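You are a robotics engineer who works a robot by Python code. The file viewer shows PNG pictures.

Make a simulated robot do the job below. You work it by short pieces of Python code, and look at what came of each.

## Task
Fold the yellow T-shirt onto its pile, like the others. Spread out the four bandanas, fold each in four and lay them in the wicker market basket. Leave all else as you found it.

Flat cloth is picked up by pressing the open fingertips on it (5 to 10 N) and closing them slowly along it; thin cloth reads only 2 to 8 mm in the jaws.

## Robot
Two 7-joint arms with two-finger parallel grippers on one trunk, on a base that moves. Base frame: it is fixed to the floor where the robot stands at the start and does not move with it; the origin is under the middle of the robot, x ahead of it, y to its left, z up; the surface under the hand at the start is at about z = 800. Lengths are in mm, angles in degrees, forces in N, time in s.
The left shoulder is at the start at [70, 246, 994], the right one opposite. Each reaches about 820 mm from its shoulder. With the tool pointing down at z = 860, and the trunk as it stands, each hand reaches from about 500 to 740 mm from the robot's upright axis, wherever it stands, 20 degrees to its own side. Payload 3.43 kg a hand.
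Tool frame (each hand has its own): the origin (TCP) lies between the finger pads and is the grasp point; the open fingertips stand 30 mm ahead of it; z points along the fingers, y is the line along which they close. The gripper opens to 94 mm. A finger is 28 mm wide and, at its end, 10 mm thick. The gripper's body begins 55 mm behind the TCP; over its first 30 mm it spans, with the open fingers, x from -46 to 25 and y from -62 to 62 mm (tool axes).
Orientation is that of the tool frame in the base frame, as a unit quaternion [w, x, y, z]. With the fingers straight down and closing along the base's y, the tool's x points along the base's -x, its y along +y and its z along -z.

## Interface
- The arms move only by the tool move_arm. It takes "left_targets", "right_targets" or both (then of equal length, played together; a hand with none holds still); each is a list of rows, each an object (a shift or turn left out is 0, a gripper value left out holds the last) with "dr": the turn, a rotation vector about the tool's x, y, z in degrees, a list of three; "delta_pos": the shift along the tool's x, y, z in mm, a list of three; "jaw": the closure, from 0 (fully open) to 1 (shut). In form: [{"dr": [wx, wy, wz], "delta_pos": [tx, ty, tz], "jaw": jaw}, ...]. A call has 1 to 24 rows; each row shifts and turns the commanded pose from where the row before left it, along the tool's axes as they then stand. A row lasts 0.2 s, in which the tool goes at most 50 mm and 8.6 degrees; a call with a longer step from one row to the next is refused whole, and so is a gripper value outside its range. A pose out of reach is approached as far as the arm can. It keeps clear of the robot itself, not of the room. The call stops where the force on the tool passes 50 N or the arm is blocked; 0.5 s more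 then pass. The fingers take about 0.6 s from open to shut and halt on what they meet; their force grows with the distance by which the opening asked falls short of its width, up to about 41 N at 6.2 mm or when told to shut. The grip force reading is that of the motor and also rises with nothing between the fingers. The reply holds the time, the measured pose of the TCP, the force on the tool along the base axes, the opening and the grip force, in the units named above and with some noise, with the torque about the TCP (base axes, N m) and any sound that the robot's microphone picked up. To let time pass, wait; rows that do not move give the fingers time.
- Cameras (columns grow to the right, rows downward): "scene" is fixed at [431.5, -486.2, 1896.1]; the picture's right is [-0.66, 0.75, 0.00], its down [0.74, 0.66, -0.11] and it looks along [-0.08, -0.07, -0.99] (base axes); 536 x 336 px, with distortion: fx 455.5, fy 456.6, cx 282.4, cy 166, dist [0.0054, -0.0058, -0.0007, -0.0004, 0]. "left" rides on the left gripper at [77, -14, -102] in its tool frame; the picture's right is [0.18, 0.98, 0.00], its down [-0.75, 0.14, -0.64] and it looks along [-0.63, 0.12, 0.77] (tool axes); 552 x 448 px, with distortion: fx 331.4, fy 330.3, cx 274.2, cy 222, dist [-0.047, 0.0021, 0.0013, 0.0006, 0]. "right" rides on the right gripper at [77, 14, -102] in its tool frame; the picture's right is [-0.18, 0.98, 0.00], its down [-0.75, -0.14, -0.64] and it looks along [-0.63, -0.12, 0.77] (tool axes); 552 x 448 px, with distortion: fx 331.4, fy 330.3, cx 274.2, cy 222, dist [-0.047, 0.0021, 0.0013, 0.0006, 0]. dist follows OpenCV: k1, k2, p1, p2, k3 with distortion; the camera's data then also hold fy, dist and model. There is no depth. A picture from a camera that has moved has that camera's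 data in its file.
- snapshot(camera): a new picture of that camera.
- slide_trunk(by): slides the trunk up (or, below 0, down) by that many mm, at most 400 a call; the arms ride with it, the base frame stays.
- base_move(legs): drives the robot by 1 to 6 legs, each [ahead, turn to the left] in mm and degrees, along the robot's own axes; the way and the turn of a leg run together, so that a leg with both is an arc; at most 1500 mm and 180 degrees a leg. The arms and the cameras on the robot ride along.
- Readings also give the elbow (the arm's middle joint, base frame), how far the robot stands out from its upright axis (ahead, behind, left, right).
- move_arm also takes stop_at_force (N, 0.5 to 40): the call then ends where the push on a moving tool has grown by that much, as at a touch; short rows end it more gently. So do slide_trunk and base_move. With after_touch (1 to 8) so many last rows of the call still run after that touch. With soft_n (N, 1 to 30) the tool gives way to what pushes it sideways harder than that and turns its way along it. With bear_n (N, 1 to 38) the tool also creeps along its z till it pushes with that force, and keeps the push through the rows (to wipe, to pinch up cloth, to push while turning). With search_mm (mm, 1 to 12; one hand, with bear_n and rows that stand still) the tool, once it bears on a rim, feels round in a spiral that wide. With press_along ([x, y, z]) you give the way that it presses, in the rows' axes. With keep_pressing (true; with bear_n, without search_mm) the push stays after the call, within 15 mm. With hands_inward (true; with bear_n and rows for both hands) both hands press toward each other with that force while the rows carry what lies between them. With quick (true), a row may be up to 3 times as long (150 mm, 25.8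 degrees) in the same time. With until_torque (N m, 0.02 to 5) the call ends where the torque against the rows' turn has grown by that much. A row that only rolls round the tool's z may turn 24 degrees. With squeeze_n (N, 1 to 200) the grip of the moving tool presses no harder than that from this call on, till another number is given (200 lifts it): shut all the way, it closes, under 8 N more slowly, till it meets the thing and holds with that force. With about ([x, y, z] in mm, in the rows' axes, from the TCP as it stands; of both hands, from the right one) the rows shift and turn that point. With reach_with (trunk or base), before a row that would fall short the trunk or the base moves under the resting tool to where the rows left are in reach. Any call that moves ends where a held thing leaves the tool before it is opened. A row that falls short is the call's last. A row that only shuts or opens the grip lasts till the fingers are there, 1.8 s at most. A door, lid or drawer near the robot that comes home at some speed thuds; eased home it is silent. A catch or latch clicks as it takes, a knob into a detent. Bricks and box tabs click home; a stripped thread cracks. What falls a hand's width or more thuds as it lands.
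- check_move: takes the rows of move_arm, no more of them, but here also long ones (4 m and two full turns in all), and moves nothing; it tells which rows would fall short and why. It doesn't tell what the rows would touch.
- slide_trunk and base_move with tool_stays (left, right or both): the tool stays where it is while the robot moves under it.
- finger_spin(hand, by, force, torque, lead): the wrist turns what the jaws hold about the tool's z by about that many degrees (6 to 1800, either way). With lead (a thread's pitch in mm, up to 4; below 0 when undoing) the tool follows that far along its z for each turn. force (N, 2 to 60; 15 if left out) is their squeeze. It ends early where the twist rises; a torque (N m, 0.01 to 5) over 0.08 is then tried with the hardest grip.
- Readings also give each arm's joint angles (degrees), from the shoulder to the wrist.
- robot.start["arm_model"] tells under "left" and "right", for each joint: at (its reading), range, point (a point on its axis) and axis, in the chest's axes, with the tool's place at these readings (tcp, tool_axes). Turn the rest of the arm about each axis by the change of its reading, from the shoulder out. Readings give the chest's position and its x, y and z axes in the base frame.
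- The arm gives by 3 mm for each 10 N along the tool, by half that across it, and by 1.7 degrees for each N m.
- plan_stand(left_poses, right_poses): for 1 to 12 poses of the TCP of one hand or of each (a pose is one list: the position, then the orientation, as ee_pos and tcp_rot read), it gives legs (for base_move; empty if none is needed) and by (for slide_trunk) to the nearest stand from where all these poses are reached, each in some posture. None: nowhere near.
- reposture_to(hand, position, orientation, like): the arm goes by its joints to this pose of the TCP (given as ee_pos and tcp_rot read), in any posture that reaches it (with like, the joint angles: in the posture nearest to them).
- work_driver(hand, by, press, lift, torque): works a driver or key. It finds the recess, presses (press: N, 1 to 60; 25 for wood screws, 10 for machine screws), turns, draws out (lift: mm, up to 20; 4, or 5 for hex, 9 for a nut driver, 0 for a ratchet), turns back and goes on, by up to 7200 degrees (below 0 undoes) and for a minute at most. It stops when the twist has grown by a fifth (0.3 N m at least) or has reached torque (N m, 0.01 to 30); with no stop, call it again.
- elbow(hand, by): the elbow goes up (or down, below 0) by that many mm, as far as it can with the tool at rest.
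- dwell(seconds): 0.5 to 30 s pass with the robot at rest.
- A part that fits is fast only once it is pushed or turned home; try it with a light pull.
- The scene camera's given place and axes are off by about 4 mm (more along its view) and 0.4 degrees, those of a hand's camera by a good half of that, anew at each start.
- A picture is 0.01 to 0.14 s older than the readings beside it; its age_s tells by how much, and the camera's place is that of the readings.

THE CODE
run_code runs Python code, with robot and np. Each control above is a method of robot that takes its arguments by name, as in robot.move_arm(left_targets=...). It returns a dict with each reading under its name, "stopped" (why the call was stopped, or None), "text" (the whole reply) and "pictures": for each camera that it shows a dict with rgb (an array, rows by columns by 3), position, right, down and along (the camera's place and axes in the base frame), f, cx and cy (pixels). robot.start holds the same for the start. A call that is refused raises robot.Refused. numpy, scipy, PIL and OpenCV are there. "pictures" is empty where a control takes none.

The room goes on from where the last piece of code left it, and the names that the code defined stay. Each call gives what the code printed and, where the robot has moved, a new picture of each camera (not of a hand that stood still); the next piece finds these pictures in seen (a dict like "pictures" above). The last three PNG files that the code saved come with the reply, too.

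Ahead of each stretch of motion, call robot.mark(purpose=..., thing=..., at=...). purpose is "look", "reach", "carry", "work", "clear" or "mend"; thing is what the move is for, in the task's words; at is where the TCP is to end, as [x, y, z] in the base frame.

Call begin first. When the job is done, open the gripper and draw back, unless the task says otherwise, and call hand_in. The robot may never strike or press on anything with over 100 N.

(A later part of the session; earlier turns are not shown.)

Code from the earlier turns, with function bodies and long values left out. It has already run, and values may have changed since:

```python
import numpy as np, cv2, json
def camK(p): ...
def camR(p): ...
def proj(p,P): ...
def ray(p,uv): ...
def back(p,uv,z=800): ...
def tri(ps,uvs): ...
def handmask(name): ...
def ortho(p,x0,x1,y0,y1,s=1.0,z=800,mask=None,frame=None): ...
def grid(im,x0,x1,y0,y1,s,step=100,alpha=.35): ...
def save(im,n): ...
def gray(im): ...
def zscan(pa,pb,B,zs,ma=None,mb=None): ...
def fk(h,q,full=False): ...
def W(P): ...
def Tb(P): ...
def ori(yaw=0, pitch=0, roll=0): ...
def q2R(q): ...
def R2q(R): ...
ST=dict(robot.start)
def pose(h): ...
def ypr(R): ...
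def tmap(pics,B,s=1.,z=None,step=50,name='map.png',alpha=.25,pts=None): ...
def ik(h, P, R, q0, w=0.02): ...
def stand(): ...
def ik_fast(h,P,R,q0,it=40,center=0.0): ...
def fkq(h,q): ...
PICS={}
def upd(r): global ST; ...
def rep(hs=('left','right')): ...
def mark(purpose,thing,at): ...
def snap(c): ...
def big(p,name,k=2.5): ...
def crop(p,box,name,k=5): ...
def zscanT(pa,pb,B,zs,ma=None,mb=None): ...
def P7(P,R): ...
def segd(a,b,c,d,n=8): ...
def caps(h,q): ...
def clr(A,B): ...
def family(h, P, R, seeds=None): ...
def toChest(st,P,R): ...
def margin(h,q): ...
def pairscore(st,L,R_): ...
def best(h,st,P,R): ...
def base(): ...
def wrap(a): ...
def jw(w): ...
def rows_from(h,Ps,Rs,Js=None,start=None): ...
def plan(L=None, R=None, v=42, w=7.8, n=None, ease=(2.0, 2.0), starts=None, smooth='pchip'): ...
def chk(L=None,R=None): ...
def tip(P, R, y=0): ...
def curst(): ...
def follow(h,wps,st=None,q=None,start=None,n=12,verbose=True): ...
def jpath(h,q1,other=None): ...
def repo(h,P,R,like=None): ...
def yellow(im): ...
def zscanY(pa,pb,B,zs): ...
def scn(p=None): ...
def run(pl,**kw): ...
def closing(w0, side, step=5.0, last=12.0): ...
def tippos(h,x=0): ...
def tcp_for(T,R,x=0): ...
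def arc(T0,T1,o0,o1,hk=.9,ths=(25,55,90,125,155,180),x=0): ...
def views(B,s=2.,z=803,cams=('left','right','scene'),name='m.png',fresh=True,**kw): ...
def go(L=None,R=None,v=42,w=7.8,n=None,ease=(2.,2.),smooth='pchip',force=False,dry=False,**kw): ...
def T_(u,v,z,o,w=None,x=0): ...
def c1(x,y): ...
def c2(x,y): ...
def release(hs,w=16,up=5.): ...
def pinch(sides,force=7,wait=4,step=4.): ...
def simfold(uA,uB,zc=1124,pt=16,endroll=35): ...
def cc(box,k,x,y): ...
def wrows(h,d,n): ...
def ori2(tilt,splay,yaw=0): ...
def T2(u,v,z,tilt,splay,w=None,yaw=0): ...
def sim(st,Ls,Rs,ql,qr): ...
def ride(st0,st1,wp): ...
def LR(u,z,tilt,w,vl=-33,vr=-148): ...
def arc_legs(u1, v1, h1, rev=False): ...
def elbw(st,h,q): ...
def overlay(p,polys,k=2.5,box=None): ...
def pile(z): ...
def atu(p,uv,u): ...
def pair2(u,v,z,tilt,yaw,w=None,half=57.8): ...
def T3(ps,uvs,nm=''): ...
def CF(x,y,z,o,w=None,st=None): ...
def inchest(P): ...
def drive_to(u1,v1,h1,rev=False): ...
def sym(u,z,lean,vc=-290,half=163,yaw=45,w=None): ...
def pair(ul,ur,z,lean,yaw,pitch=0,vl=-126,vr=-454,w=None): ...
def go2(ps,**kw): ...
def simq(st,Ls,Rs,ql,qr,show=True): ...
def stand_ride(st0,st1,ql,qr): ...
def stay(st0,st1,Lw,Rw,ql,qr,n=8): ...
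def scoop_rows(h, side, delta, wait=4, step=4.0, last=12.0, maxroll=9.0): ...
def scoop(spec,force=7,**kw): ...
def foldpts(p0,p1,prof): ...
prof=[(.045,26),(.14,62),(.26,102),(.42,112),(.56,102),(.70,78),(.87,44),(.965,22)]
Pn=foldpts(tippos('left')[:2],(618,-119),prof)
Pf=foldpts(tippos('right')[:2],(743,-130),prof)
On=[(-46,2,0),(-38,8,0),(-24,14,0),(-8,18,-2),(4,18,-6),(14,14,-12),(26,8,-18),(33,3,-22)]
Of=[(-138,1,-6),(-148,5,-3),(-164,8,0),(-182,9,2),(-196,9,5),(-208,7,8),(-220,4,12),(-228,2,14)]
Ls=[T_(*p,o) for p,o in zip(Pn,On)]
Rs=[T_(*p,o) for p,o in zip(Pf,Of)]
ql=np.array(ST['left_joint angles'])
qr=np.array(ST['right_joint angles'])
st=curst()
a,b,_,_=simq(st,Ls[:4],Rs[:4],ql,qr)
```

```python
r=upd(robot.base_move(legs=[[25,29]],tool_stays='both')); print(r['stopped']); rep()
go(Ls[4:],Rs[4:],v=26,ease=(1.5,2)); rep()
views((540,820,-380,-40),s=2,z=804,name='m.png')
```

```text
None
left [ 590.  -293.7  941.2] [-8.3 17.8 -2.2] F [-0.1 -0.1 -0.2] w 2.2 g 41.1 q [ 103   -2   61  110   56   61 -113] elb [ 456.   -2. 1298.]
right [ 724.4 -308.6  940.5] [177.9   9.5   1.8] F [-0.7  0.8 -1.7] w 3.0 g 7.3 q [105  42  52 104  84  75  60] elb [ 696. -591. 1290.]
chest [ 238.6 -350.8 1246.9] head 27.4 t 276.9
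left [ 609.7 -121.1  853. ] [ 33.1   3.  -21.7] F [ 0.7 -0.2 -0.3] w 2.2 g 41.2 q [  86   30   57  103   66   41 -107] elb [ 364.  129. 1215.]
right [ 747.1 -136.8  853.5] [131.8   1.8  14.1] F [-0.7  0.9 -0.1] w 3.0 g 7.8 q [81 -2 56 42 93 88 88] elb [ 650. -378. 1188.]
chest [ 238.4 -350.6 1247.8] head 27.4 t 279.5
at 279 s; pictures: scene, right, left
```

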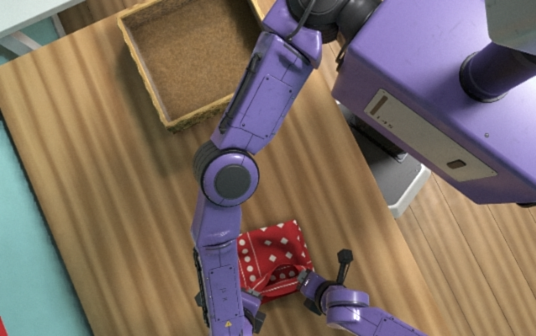

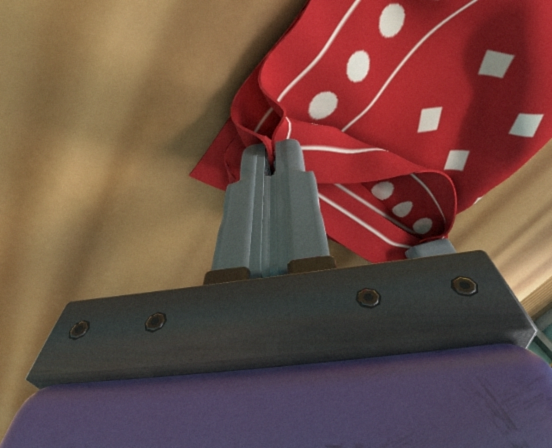

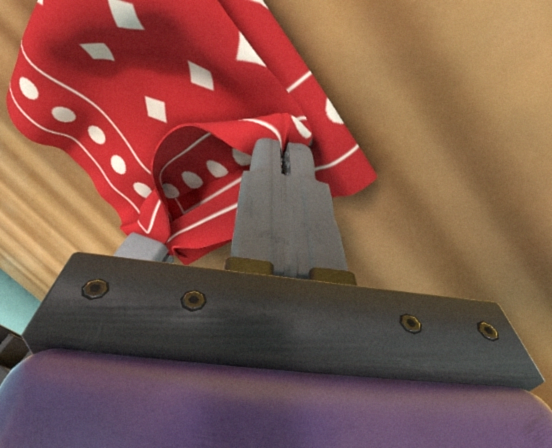

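```python
crop(snap('right'),(160,0,552,300),'a.png',k=3); crop(snap('left'),(0,0,420,300),'b.png',k=3)
views((540,820,-380,-40),s=2,z=804,name='m.png')
```

```text
at 279 s; pictures: a.png, b.png
```

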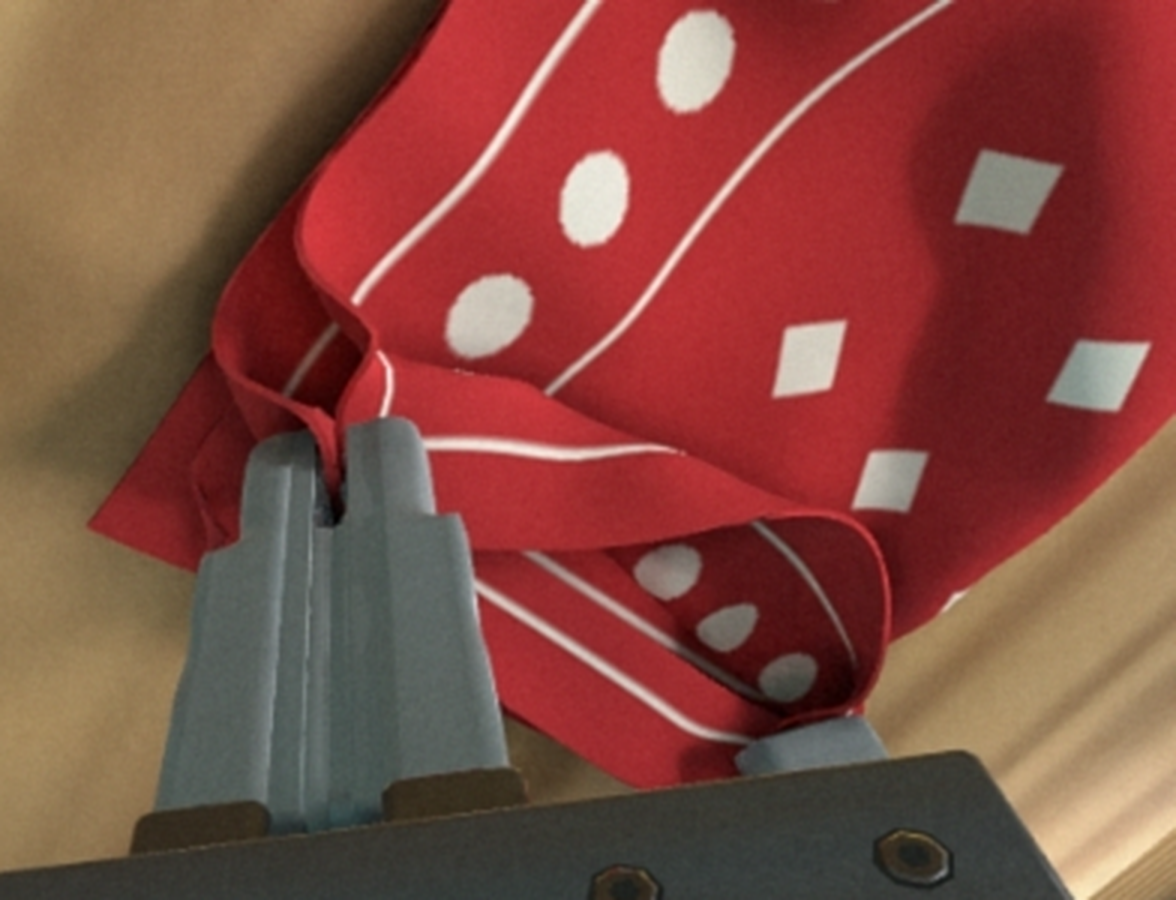

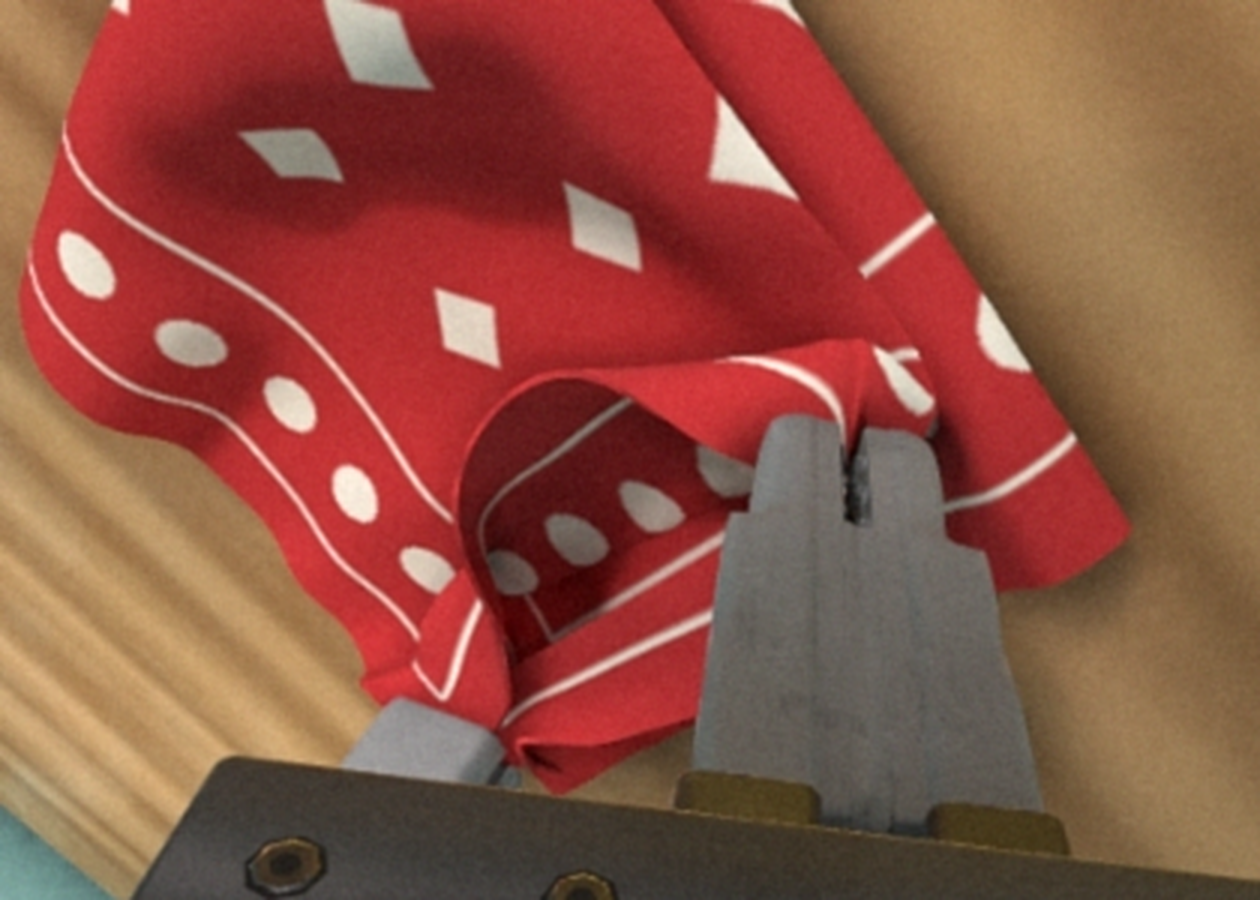

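View /workdir/runs/start0/m.png

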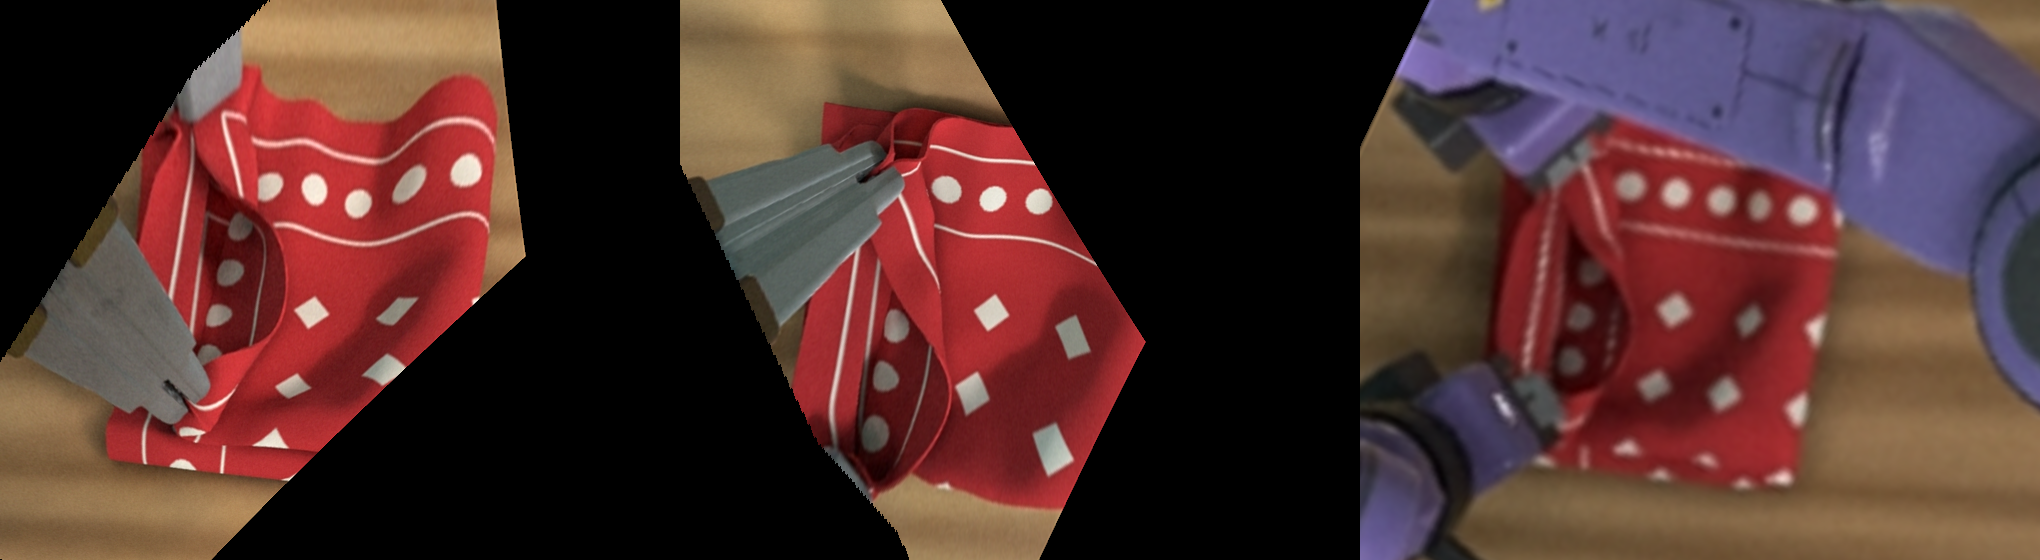

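```python
pr_,pl_=PICS['right'],PICS['left']
print('far-left lower',np.round(Tb(back(pr_,(160+88/3,525/3),802)),1), 'near-left lower',np.round(Tb(back(pl_,(1130/3,528/3),806)),1))
print(tippos('left'),tippos('right'))
ps_=scn(); tmap([('scene',ps_)],(540,820,-380,-40),3,z=806,name='c.png',alpha=.3)
```

```text
far-left lower [[ 767.9 -111.5  802. ]] near-left lower [[589.6 -95.6 806. ]]
[ 616.97781638 -129.58892821  825.16142794] [ 741.00278074 -140.97949758  824.42066652]
at 279 s; pictures: c.png
```

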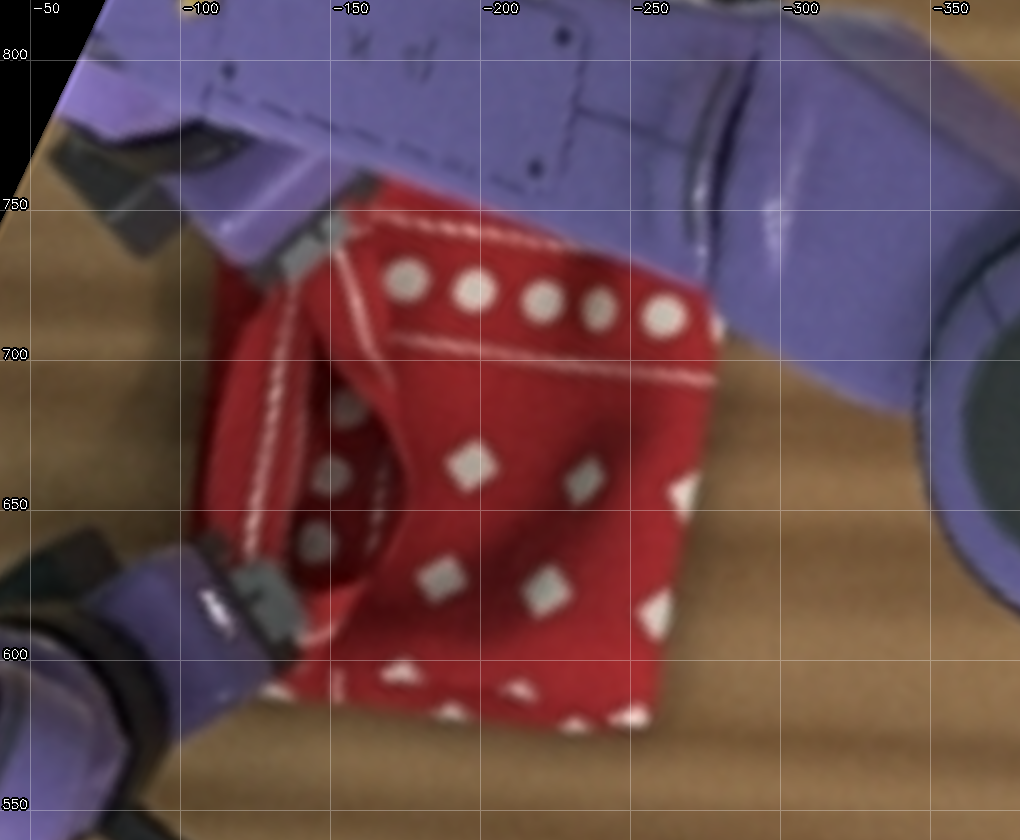

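```python
Ls=[T_(603,-107,819,(30,6,-28))]; Rs=[T_(753,-121,819,(-222,0,9))]
simq(curst(),Ls,Rs,np.array(ST['left_joint angles']),np.array(ST['right_joint angles']))
r=go(Ls,Rs,v=8,ease=(1,1),stop_at_force=4); rep()
views((540,820,-380,-40),s=2,z=804,name='m.png')
```

```text
[594. -96. 845.] [  84   38   56  106   67   32 -114] 0 | [ 756. -118.  849.] [80 -5 56 38 90 84 85] 0 clr 73
STOPPED: stopped in row 3 (right hand): the force on the tool changed by as much as was asked; the commanded pose now lies on the row's line, as far along as the tool got
["stopped in row 3 (right hand): the force on the tool changed by as much as was asked; the commanded pose now lies on the row's line, as far along as the tool got"]
left [ 605.9 -114.2  850.9] [ 31.9   4.4 -24.1] F [ 2.8  0.  -0.5] w 2.2 g 41.3 q [  86   33   57  104   65   38 -108] elb [ 352.  137. 1212.]
right [ 749.4 -131.3  852. ] [134.    1.6  12.2] F [-2.2  0.4 -1.1] w 2.6 g 7.9 q [81 -2 56 42 92 86 87] elb [ 648. -376. 1188.]
chest [ 239.  -351.6 1247.8] head 27.4 t 280.8
at 281 s; pictures: scene, right, left
```

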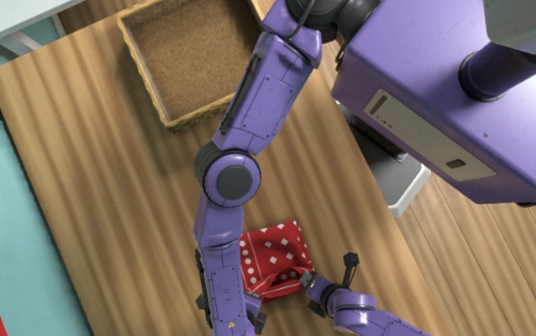

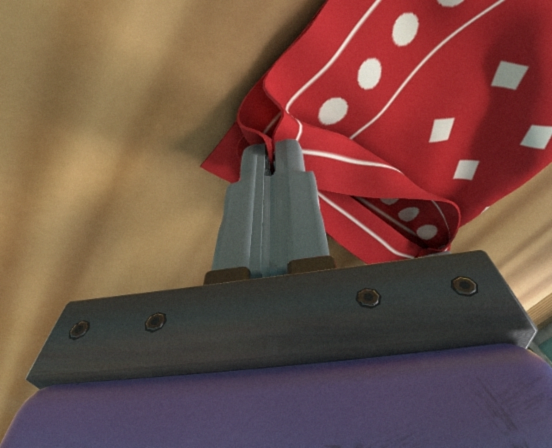

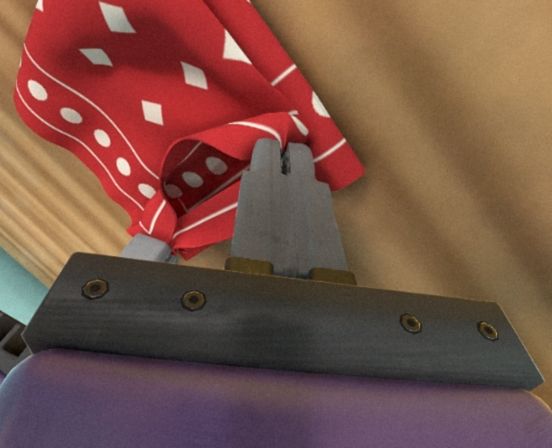

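```python
go([T_(613,-112,816,(28,6,-30))],[T_(742,-124,816,(-220,0,14))],v=8,ease=(1,1))
mark('clear','red bandana',[590,-70,870])
release(['left','right'],w=16,up=2)
go([T_(604,-94,822,(28,6,-30),22),T_(592,-78,846,(26,6,-26),30)],[T_(750,-108,822,(-220,0,10),22),T_(750,-98,848,(-218,0,2),30)],v=14,ease=(1,1)); rep()
views((540,820,-380,-40),s=2,z=804,name='v1.png')
```

```text
left [584.3 -67.8 873.2] [ 26.3   5.9 -25.9] F [ 0.1 -0.6 -0.9] w 28.5 g 0.1 q [  90   43   54  109   76   36 -128] elb [ 308.  164. 1232.]
right [750.2 -97.4 878.1] [141.9  -0.2   2. ] F [ 0.   0.2 -1.1] w 28.9 g 0.0 q [86 -1 57 52 88 76 93] elb [ 655. -378. 1213.]
chest [ 238.5 -350.4 1247.8] head 27.4 t 284.4
at 284 s; pictures: scene, right, left
```

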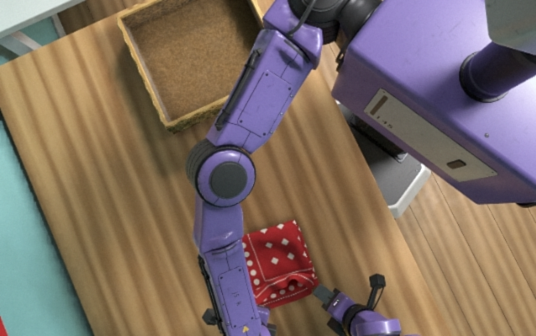

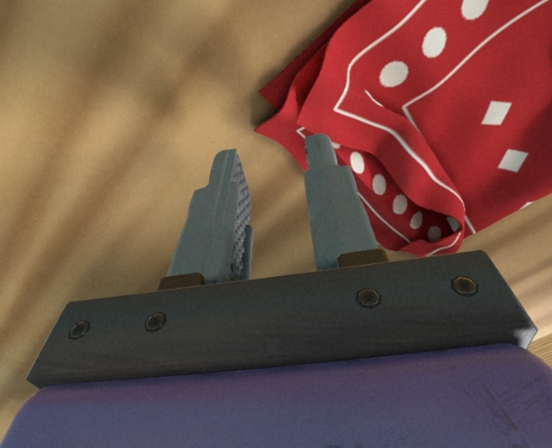

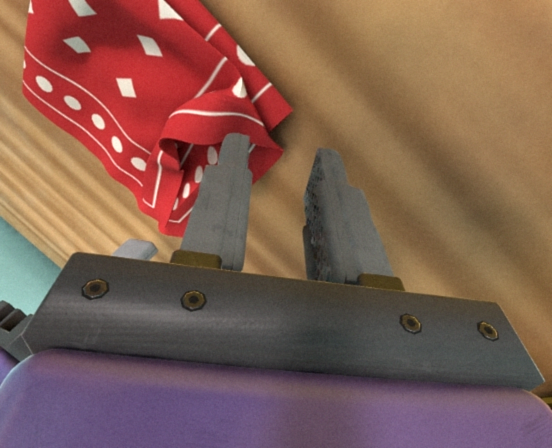

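```python
crop(snap('right'),(230,0,552,280),'a.png',k=3.2); crop(snap('left'),(0,0,360,260),'b.png',k=3.2)
tmap([('scene',scn())],(540,820,-330,-30),3,z=808,name='c.png',alpha=.3)
```

```text
Traceback (most recent call last):
  File "code138", line 1, in <module>
    crop(snap('right'),(230,0,552,280),'a.png',k=3.2); crop(snap('left'),(0,0,360,260),'b.png',k=3.2)
    ~~~~^^^^^^^^^^^^^^^^^^^^^^^^^^^^^^^^^^^^^^^^^^^^^
  File "code7", line 4, in crop
    im=Image.fromarray(p['rgb']).crop(box); im.resize((im.width*k,im.height*k),Image.LANCZOS).save(name)
                                            ~~~~~~~~~^^^^^^^^^^^^^^^^^^^^^^^^^^^^^^^^^^^^^^^^
TypeError: 'float' object cannot be interpreted as an integer
at 284 s; pictures: none, as the robot has not moved
```

```python
crop(snap('right'),(230,0,552,280),'a.png',k=3); crop(snap('left'),(0,0,360,260),'b.png',k=3)
tmap([('scene',scn())],(540,820,-330,-30),3,z=808,name='c.png',alpha=.3)
```

```text
at 284 s; pictures: a.png, b.png, c.png
```

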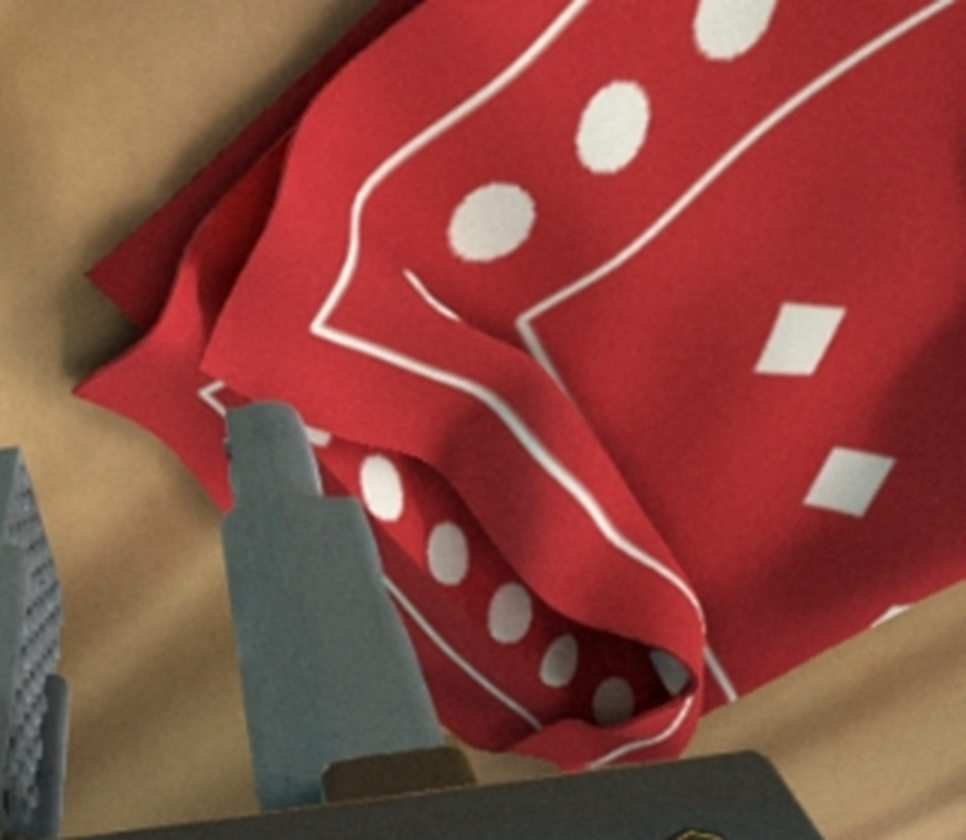

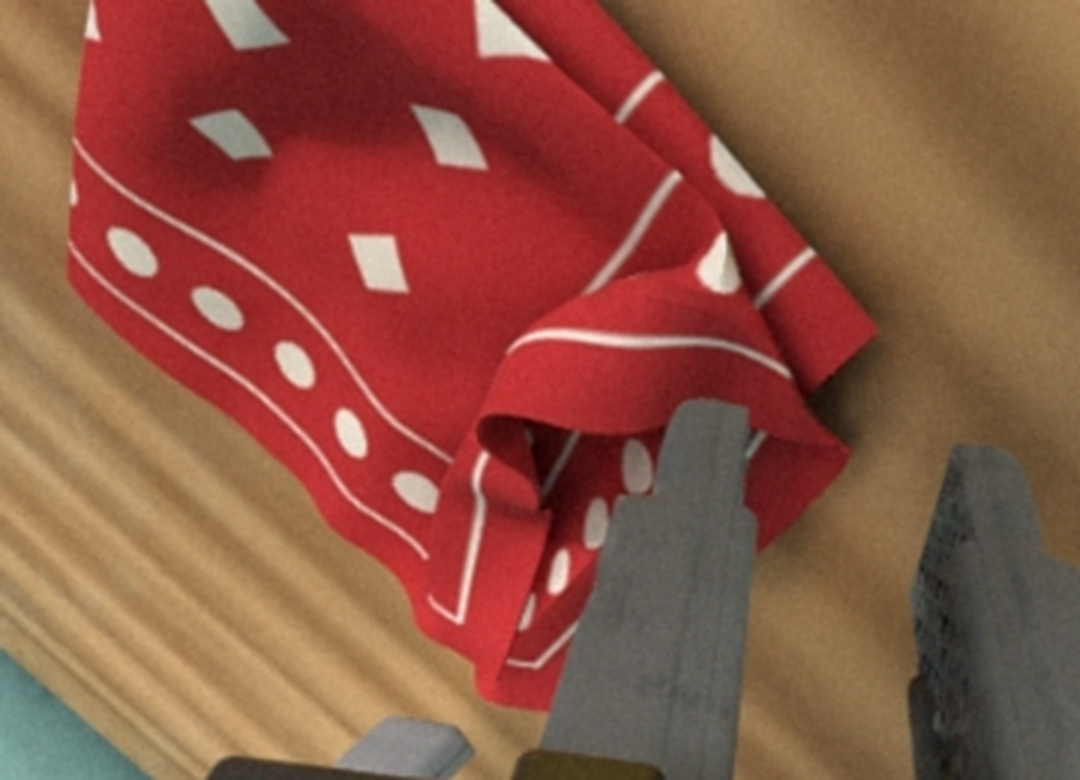

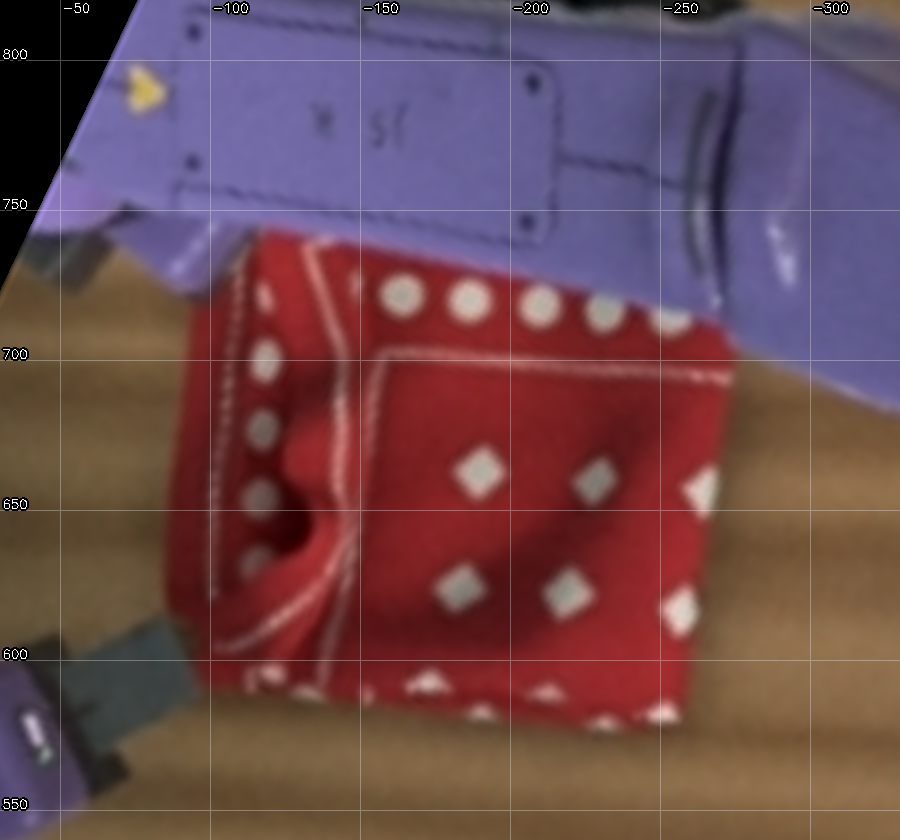

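```python
ql=np.array(ST['left_joint angles']); qr=np.array(ST['right_joint angles']); st=curst()
Ls=[T_(596,-170,858,(5,2,-8),40),T_(599,-243,836,(-8,0,5),40),T_(599,-243,807,(-8,0,5)),T_(599,-240,900,(-8,4,5)),T_(600,-270,1075,(-12,8,0))]
Rs=[T_(742,-185,858,(-200,0,0),40),T_(736,-262,836,(-188,0,-5),40),T_(736,-262,807,(-188,0,-5)),T_(736,-259,900,(-188,4,-5)),T_(734,-298,1075,(-192,8,0))]
a,b,_,_=simq(st,Ls,Rs,ql,qr)
for hd in (-30,-35,-40):
    st1=(st[0],st[1],hd,st[3]); print(hd,np.round(ride(st,st1,Ls[-1])[0]),np.round(ride(st,st1,Rs[-1])[0]))
    L2=[T_(482,-646,1000,(-90,6,0)),T_(520,-646,935,(-90,6,-3)),T_(660,-646,820,(-90,4,-5))]
    R2=[T_(482,-784,1000,(-270,6,0)),T_(520,-784,935,(-270,6,3)),T_(660,-784,820,(-270,4,5))]
    simq(st1,L2,R2,a,b)
```

```text
[ 595. -166.  888.] [  97   16   55  103   76   56 -133] 0 | [ 742. -185.  888.] [95 18 54 82 83 67 88] 0 clr 49
[ 599. -246.  866.] [  95   -8   53   91   75   66 -136] 0 | [ 736. -265.  866.] [97 34 49 99 75 55 84] 0 clr 34
[ 599. -246.  837.] [  92  -10   51   87   73   64 -136] 0 | [ 736. -265.  837.] [93 32 48 95 74 52 85] 0 clr 34
[ 597. -242.  930.] [ 105   -3   58  101   74   68 -133] 0 | [ 738. -262.  930.] [104  37  52 102  83  63  75] 0 clr 50
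[ 596. -269. 1105.] [ 120    6   75  107   87   79 -146] 0 | [ 738. -299. 1105.] [126  45  54 106  93  91  61] 0 clr 64
-30 [ 500. -608. 1105.] [ 551. -743. 1105.]
[ 482. -643. 1030.] [ 111   -4   70   98   85   73 -165] 0 | [ 482. -787. 1030.] [126  62  44 119  81  82  83] 0 clr 57
[ 522. -643.  965.] [ 102   -2   64   93   84   67 -169] 0 | [ 522. -787.  965.] [113  50  47 106  85  74  85] 0 clr 57
[ 663. -644.  850.] [ 102    9   44   77   86   51 -171] 250 | [ 663. -786.  850.] [86 17 54 55 94 73 71] 0 clr 119
-35 [ 476. -629. 1105.] [ 516. -769. 1105.]
[ 482. -643. 1030.] [ 112    2   69  103   84   72 -160] 0 | [ 482. -787. 1030.] [122  53  48 114  85  80  82] 0 clr 57
[ 522. -643.  965.] [ 103    5   63   98   82   66 -165] 0 | [ 522. -787.  965.] [110  41  50 101  88  74  82] 0 clr 57
[ 663. -644.  850.] [ 118  -10   12   81  133   21 -171] 180 | [ 663. -786.  850.] [83  7 55 44 95 77 64] 0 clr 109
-40 [ 451. -649. 1105.] [ 478. -792. 1105.]
[ 482. -643. 1030.] [ 113    7   67  107   83   72 -156] 0 | [ 482. -787. 1030.] [118  44  52 108  89  79  80] 0 clr 57
[ 522. -643.  965.] [ 105   11   61  103   80   65 -160] 0 | [ 522. -787.  965.] [107  33  53  95  90  75  79] 0 clr 57
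[ 663. -644.  850.] [  86   29   67   86   55   67 -171] 127 | [ 663. -786.  850.] [77 -7 55 25 95 84 54] 0 clr 78
at 284 s; pictures: none, as the robot has not moved
```

```python
Ls=[T_(596,-170,858,(14,2,-8),40),T_(599,-243,836,(4,0,5),40),T_(599,-243,807,(4,0,5)),T_(599,-240,900,(4,4,5)),T_(600,-270,1075,(4,8,0))]
a,b,_,_=simq(st,Ls,Rs,ql,qr)
for hd in (-36,-42):
    st1=(st[0],st[1],hd,st[3]); print(hd,np.round(ride(st,st1,Ls[-1])[0]),np.round(ride(st,st1,Rs[-1])[0]))
    print(' away')
    L2=[T_(482,-646,1000,(-70,6,0)),T_(520,-646,935,(-70,6,0)),T_(590,-646,875,(-70,6,0)),T_(660,-646,820,(-70,4,0))]
    R2=[T_(482,-784,1000,(-270,6,0)),T_(520,-784,935,(-270,6,0)),T_(590,-784,875,(-270,6,0)),T_(660,-784,820,(-270,4,0))]
    simq(st1,L2,R2,a,b)
    print(' toward')
    L2=[T_(560,-646,1068,(-70,6,8)),T_(700,-646,1010,(-72,6,18)),T_(680,-646,945,(-74,6,18)),T_(600,-646,875,(-76,6,12)),T_(530,-646,820,(-76,4,6))]
    R2=[T_(560,-784,1068,(-268,6,-8)),T_(700,-784,1010,(-270,6,-18)),T_(680,-784,945,(-270,6,-18)),T_(600,-784,875,(-270,6,-12)),T_(530,-784,820,(-270,4,-6))]
    simq(st1,L2,R2,a,b)
```

```text
[ 594. -166.  888.] [  96   16   55  104   73   56 -122] 0 | [ 742. -185.  888.] [95 18 54 82 83 67 88] 0 clr 46
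[ 599. -246.  866.] [  94   -8   54   90   75   68 -126] 0 | [ 736. -265.  866.] [97 34 49 99 75 55 84] 0 clr 30
[ 599. -246.  837.] [  90   -9   52   86   73   66 -126] 0 | [ 736. -265.  837.] [93 32 48 95 74 52 85] 0 clr 30
[ 597. -243.  930.] [ 103   -4   58  100   74   71 -123] 0 | [ 738. -262.  930.] [104  37  52 102  83  63  75] 0 clr 47
[ 596. -270. 1105.] [ 120    4   76  107   85   82 -130] 0 | [ 738. -299. 1105.] [126  45  54 106  93  91  61] 0 clr 63
-36 [ 470. -634. 1105.] [ 509. -774. 1105.]
 away
[ 481. -643. 1030.] [ 112    2   69  103   81   75 -139] 0 | [ 482. -787. 1030.] [121  51  49 113  86  79  81] 0 clr 55
[ 519. -643.  965.] [ 105    3   62  100   77   68 -140] 0 | [ 520. -787.  965.] [109  42  51 102  87  71  84] 0 clr 55
[ 589. -643.  905.] [  98    6   56   91   76   62 -148] 0 | [ 590. -787.  905.] [96 28 54 81 91 68 80] 0 clr 55
[ 659. -644.  850.] [  89    7   54   75   81   60 -163] 0 | [ 660. -786.  850.] [84 10 56 51 94 70 70] 0 clr 48
 toward
[ 555. -645. 1098.] [ 121    6   68   99   84   85 -153] 0 | [ 556. -787. 1098.] [122  44  57 102  92  80  78] 0 clr 50
[ 690. -646. 1038.] [ 115    7   55   88   77   81 -164] 0 | [ 691. -787. 1038.] [104  25  63  76  94  64  81] 0 clr 45
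[ 670. -646.  973.] [ 109    4   53   88   73   75 -157] 0 | [ 671. -787.  973.] [99 28 61 80 91 56 86] 0 clr 46
[ 593. -645.  904.] [ 100    0   53   90   69   69 -147] 0 | [ 594. -787.  904.] [97 34 54 90 86 53 90] 0 clr 51
[ 526. -645.  850.] [  91   -6   53   87   68   65 -142] 0 | [ 527. -786.  850.] [95 37 47 96 80 51 96] 0 clr 46
-42 [ 439. -657. 1105.] [ 463. -800. 1105.]
 away
[ 481. -643. 1030.] [ 113    9   67  109   80   74 -134] 0 | [ 482. -787. 1030.] [117  41  53 106  90  79  79] 0 clr 55
[ 519. -643.  965.] [ 106   10   60  106   75   68 -134] 0 | [ 520. -787.  965.] [106  32  54  96  89  72  80] 0 clr 55
[ 589. -643.  905.] [ 100   14   54   98   74   61 -142] 0 | [ 590. -787.  905.] [94 18 56 72 92 71 75] 0 clr 55
[ 659. -644.  850.] [  92   15   52   83   79   58 -157] 0 | [ 660. -786.  850.] [79 -3 57 34 95 75 60] 0 clr 48
 toward
[ 555. -645. 1098.] [ 122   13   66  105   83   85 -149] 0 | [ 556. -787. 1098.] [118  34  60  95  95  80  75] 0 clr 50
[ 690. -646. 1038.] [ 118   15   53   95   75   81 -160] 0 | [ 691. -787. 1038.] [102  15  65  66  96  67  75] 0 clr 45
[ 670. -646.  973.] [ 111   12   51   95   70   75 -153] 0 | [ 671. -787.  973.] [96 17 63 71 94 59 80] 0 clr 46
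[ 593. -645.  904.] [ 102    7   52   97   66   69 -142] 0 | [ 594. -787.  904.] [94 25 57 82 89 55 85] 0 clr 51
[ 526. -645.  850.] [  92    2   53   93   65   65 -137] 0 | [ 527. -786.  850.] [93 28 50 89 83 52 91] 0 clr 46
at 284 s; pictures: none, as the robot has not moved
```

```python
mark('reach','folded red bandana: closed edge',[599,-246,840])
go(Ls[:2],Rs[:2],v=30,ease=(1.5,2)); rep()
views((540,800,-340,-80),s=2.5,z=808,name='v2.png',cams=('left','right'))
print(tippos('left'),tippos('right'))
```

```text
left [ 598.7 -245.8  865.4] [3.8 0.2 5.1] F [-0.4  0.8  0.1] w 39.6 g 0.0 q [  95   -8   54   90   75   68 -126] elb [ 468.  -25. 1253.]
right [ 737.1 -265.1  866.9] [172.3   0.2  -4.9] F [-1.  -0.2 -0.3] w 39.6 g 0.1 q [97 34 49 98 75 56 83] elb [ 704. -548. 1259.]
chest [ 238.4 -350.7 1247.8] head 27.4 t 287.4
[ 598.65226026 -243.1086986   835.52100415] [ 737.34936468 -262.48732742  837.01190065]
at 287 s; pictures: scene, right, left, v2.png
```

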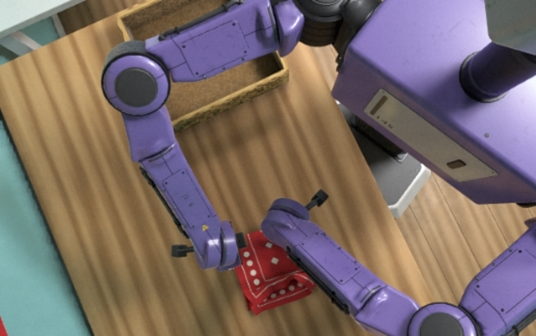

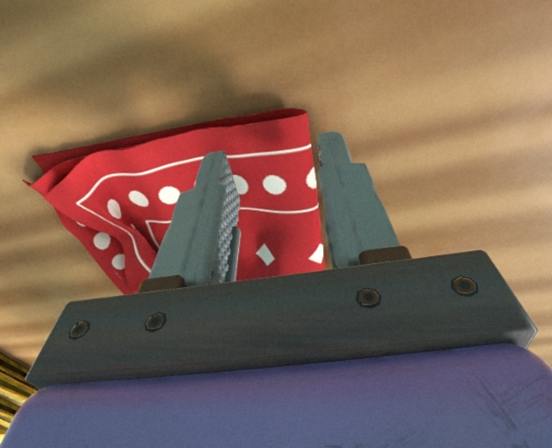

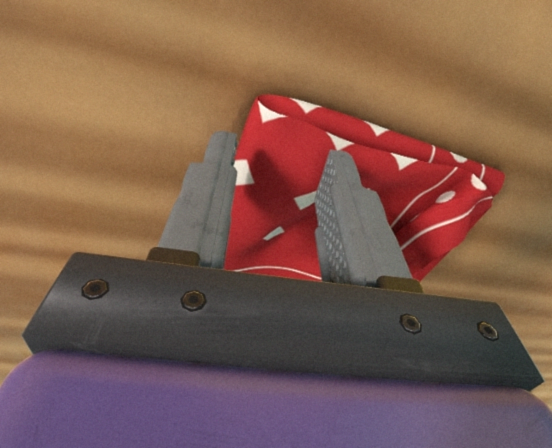

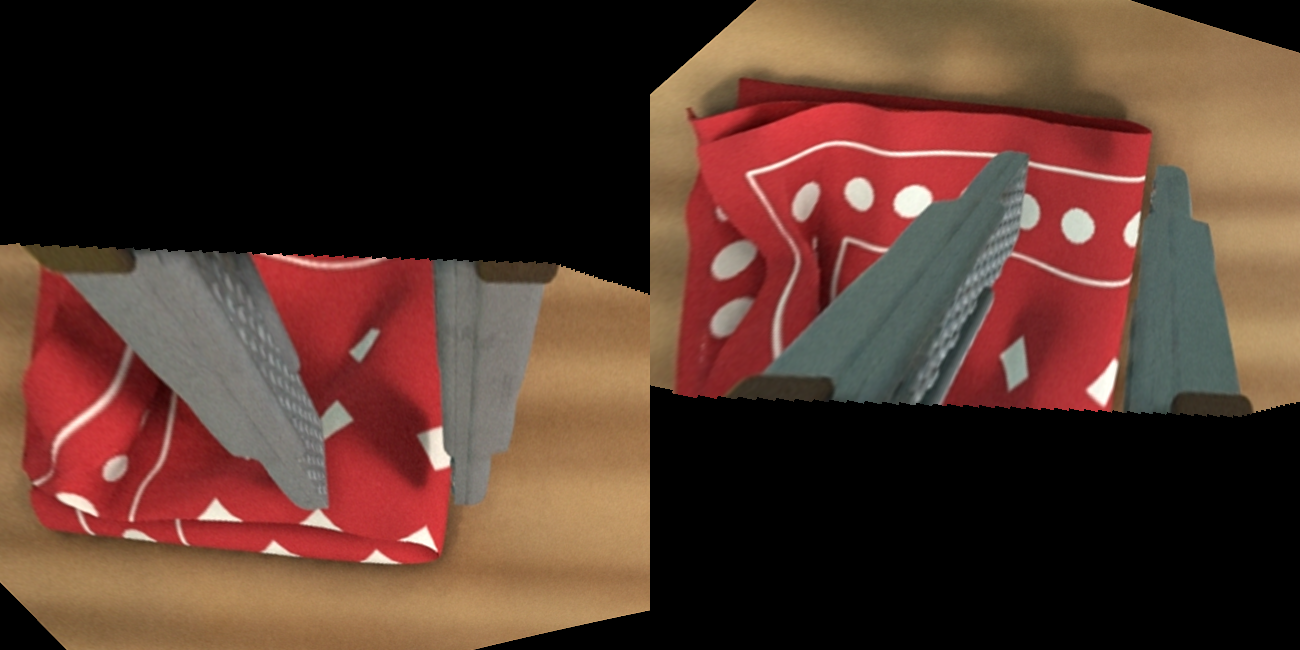

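```python
go([T_(598,-245,808,(3,0,5.1))],[T_(729,-262,808,(-187,0,-5.1))],v=14,ease=(0,1))
r=scoop({'left':(1,4.),'right':(-1,4.)}); rep()
tl,tr=tippos('left'),tippos('right'); print(tl,tr)
crop(snap('right'),(130,60,390,240),'a.png',k=4); crop(snap('left'),(170,60,430,240),'b.png',k=4)
```

```text
['left_mean force: [2.61, -3.46, 5.86]', 'right_mean force: [-4.69, 0.34, 5.98]']
left [ 598.  -232.8  833.9] [3.  0.5 8.7] F [ 3.9 -2.6  4.8] w 3.7 g 40.4 q [  92  -10   50   86   72   68 -126] elb [ 471.  -37. 1236.]
right [ 728.4 -249.   833.6] [173.   -0.2  -9.3] F [-4.1 -1.2  5.4] w 11.1 g 41.1 q [92 32 49 96 72 48 88] elb [ 705. -535. 1236.]
chest [ 237.  -351.2 1247.6] head 27.4 t 291.2
[ 598.01301531 -228.203849    804.24786086] [ 729.09758744 -244.18100862  803.99635867]
at 291 s; pictures: scene, right, left, a.png, b.png
```

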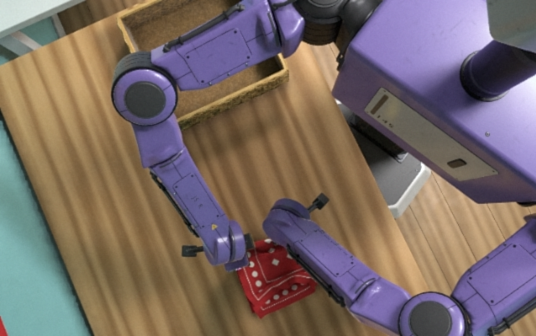

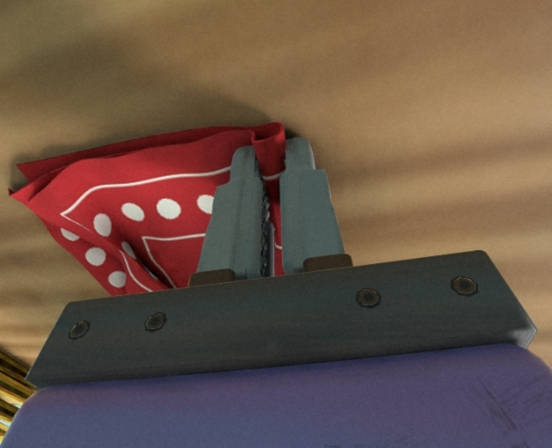

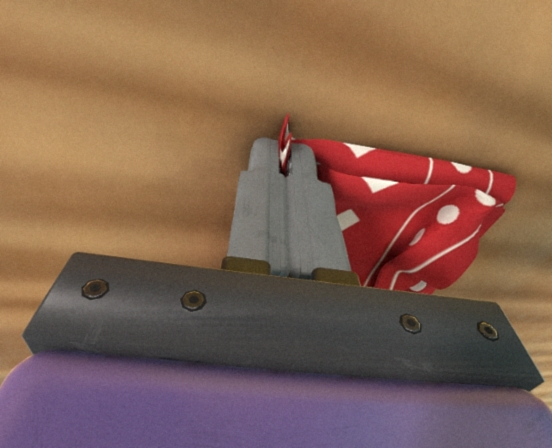

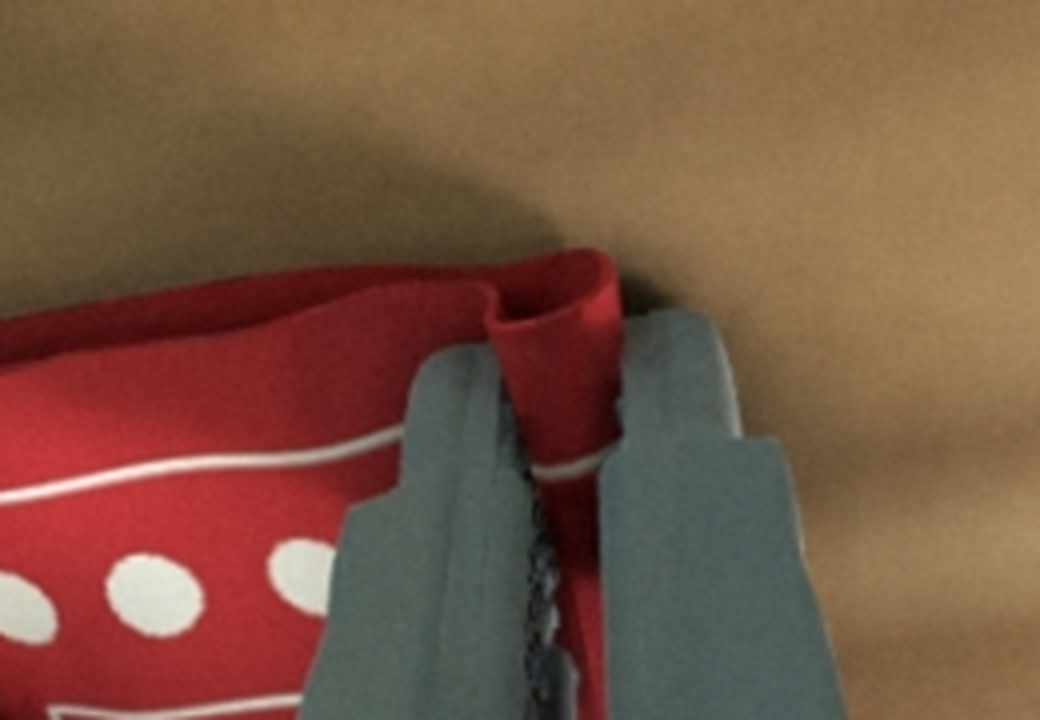

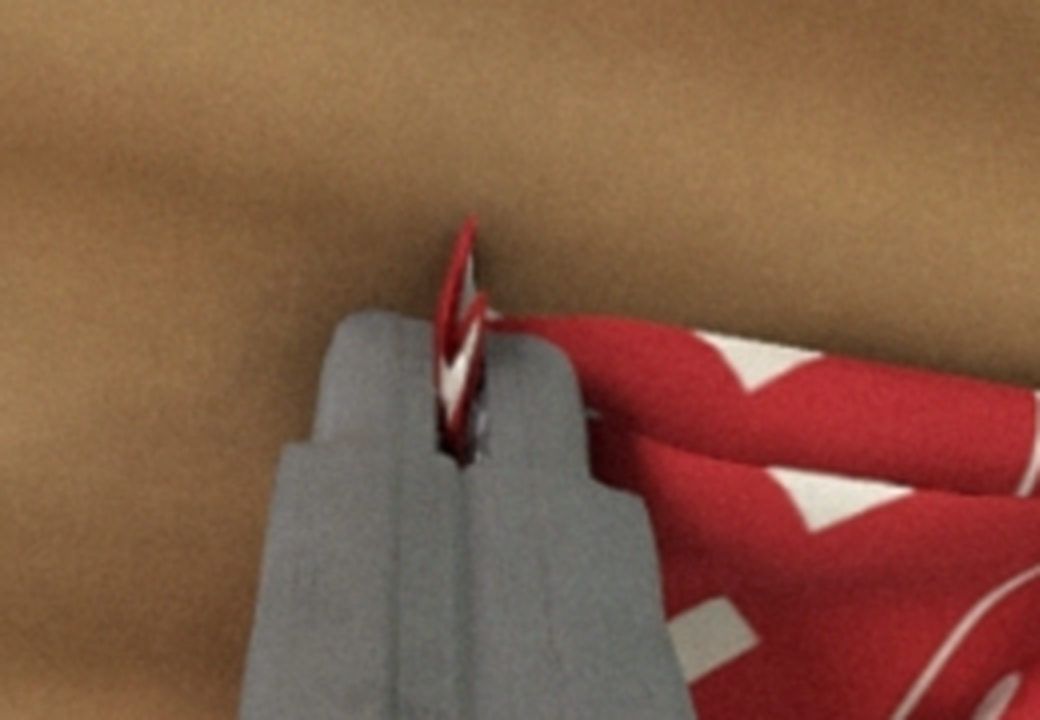

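```python
mark('carry','folded red bandana to the wicker basket',[660,-646,850])
Ls=[T_(600,-226,850,(3,2,6)),T_(600,-226,930,(3,4,2)),T_(602,-255,1070,(2,6,0))]
Rs=[T_(727,-242,850,(-187,2,-6)),T_(727,-243,930,(-187,4,-2)),T_(726,-282,1070,(-192,6,0))]
go(Ls,Rs,v=34,ease=(2,2)); rep()
```

```text
left [ 601.  -255.5 1096.8] [1.9 5.2 0.4] F [ 0.1  0.2 -0.4] w 3.7 g 40.7 q [ 119    5   74  105   87   82 -136] elb [ 417.   18. 1382.]
right [ 731.2 -280.3 1096.4] [168.    6.1   0.2] F [-0.8  0.8 -1.2] w 10.7 g 41.4 q [125  42  55 106  92  88  65] elb [ 672. -600. 1365.]
chest [ 238.4 -350.6 1247.6] head 27.4 t 294.6
at 295 s; pictures: scene, right, left
```

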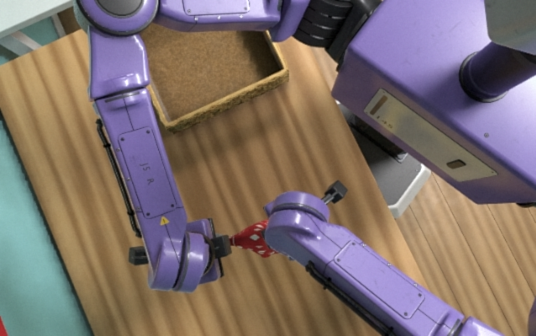

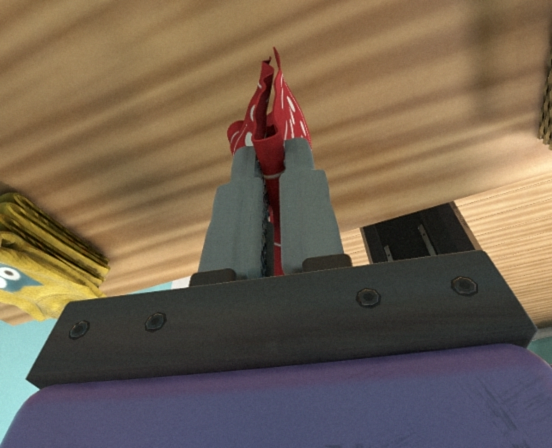

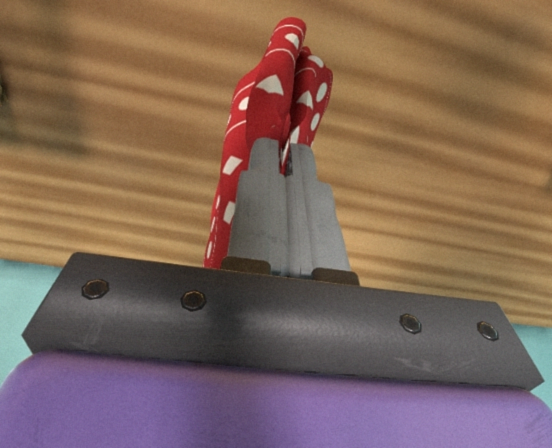

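```python
crop(snap('right'),(200,20,350,200),'a.png',k=5); crop(snap('left'),(180,0,360,280),'b.png',k=4)
pr_=PICS['right']; pl_=PICS['left']
print('far corner',atu(pr_,(275,48),748),'near corner',atu(pl_,(292,18),583))
```

```text
far corner [ 748.         -291.47660753  977.03971785] near corner [ 583.         -247.34269009  877.88485267]
at 295 s; pictures: a.png, b.png
```

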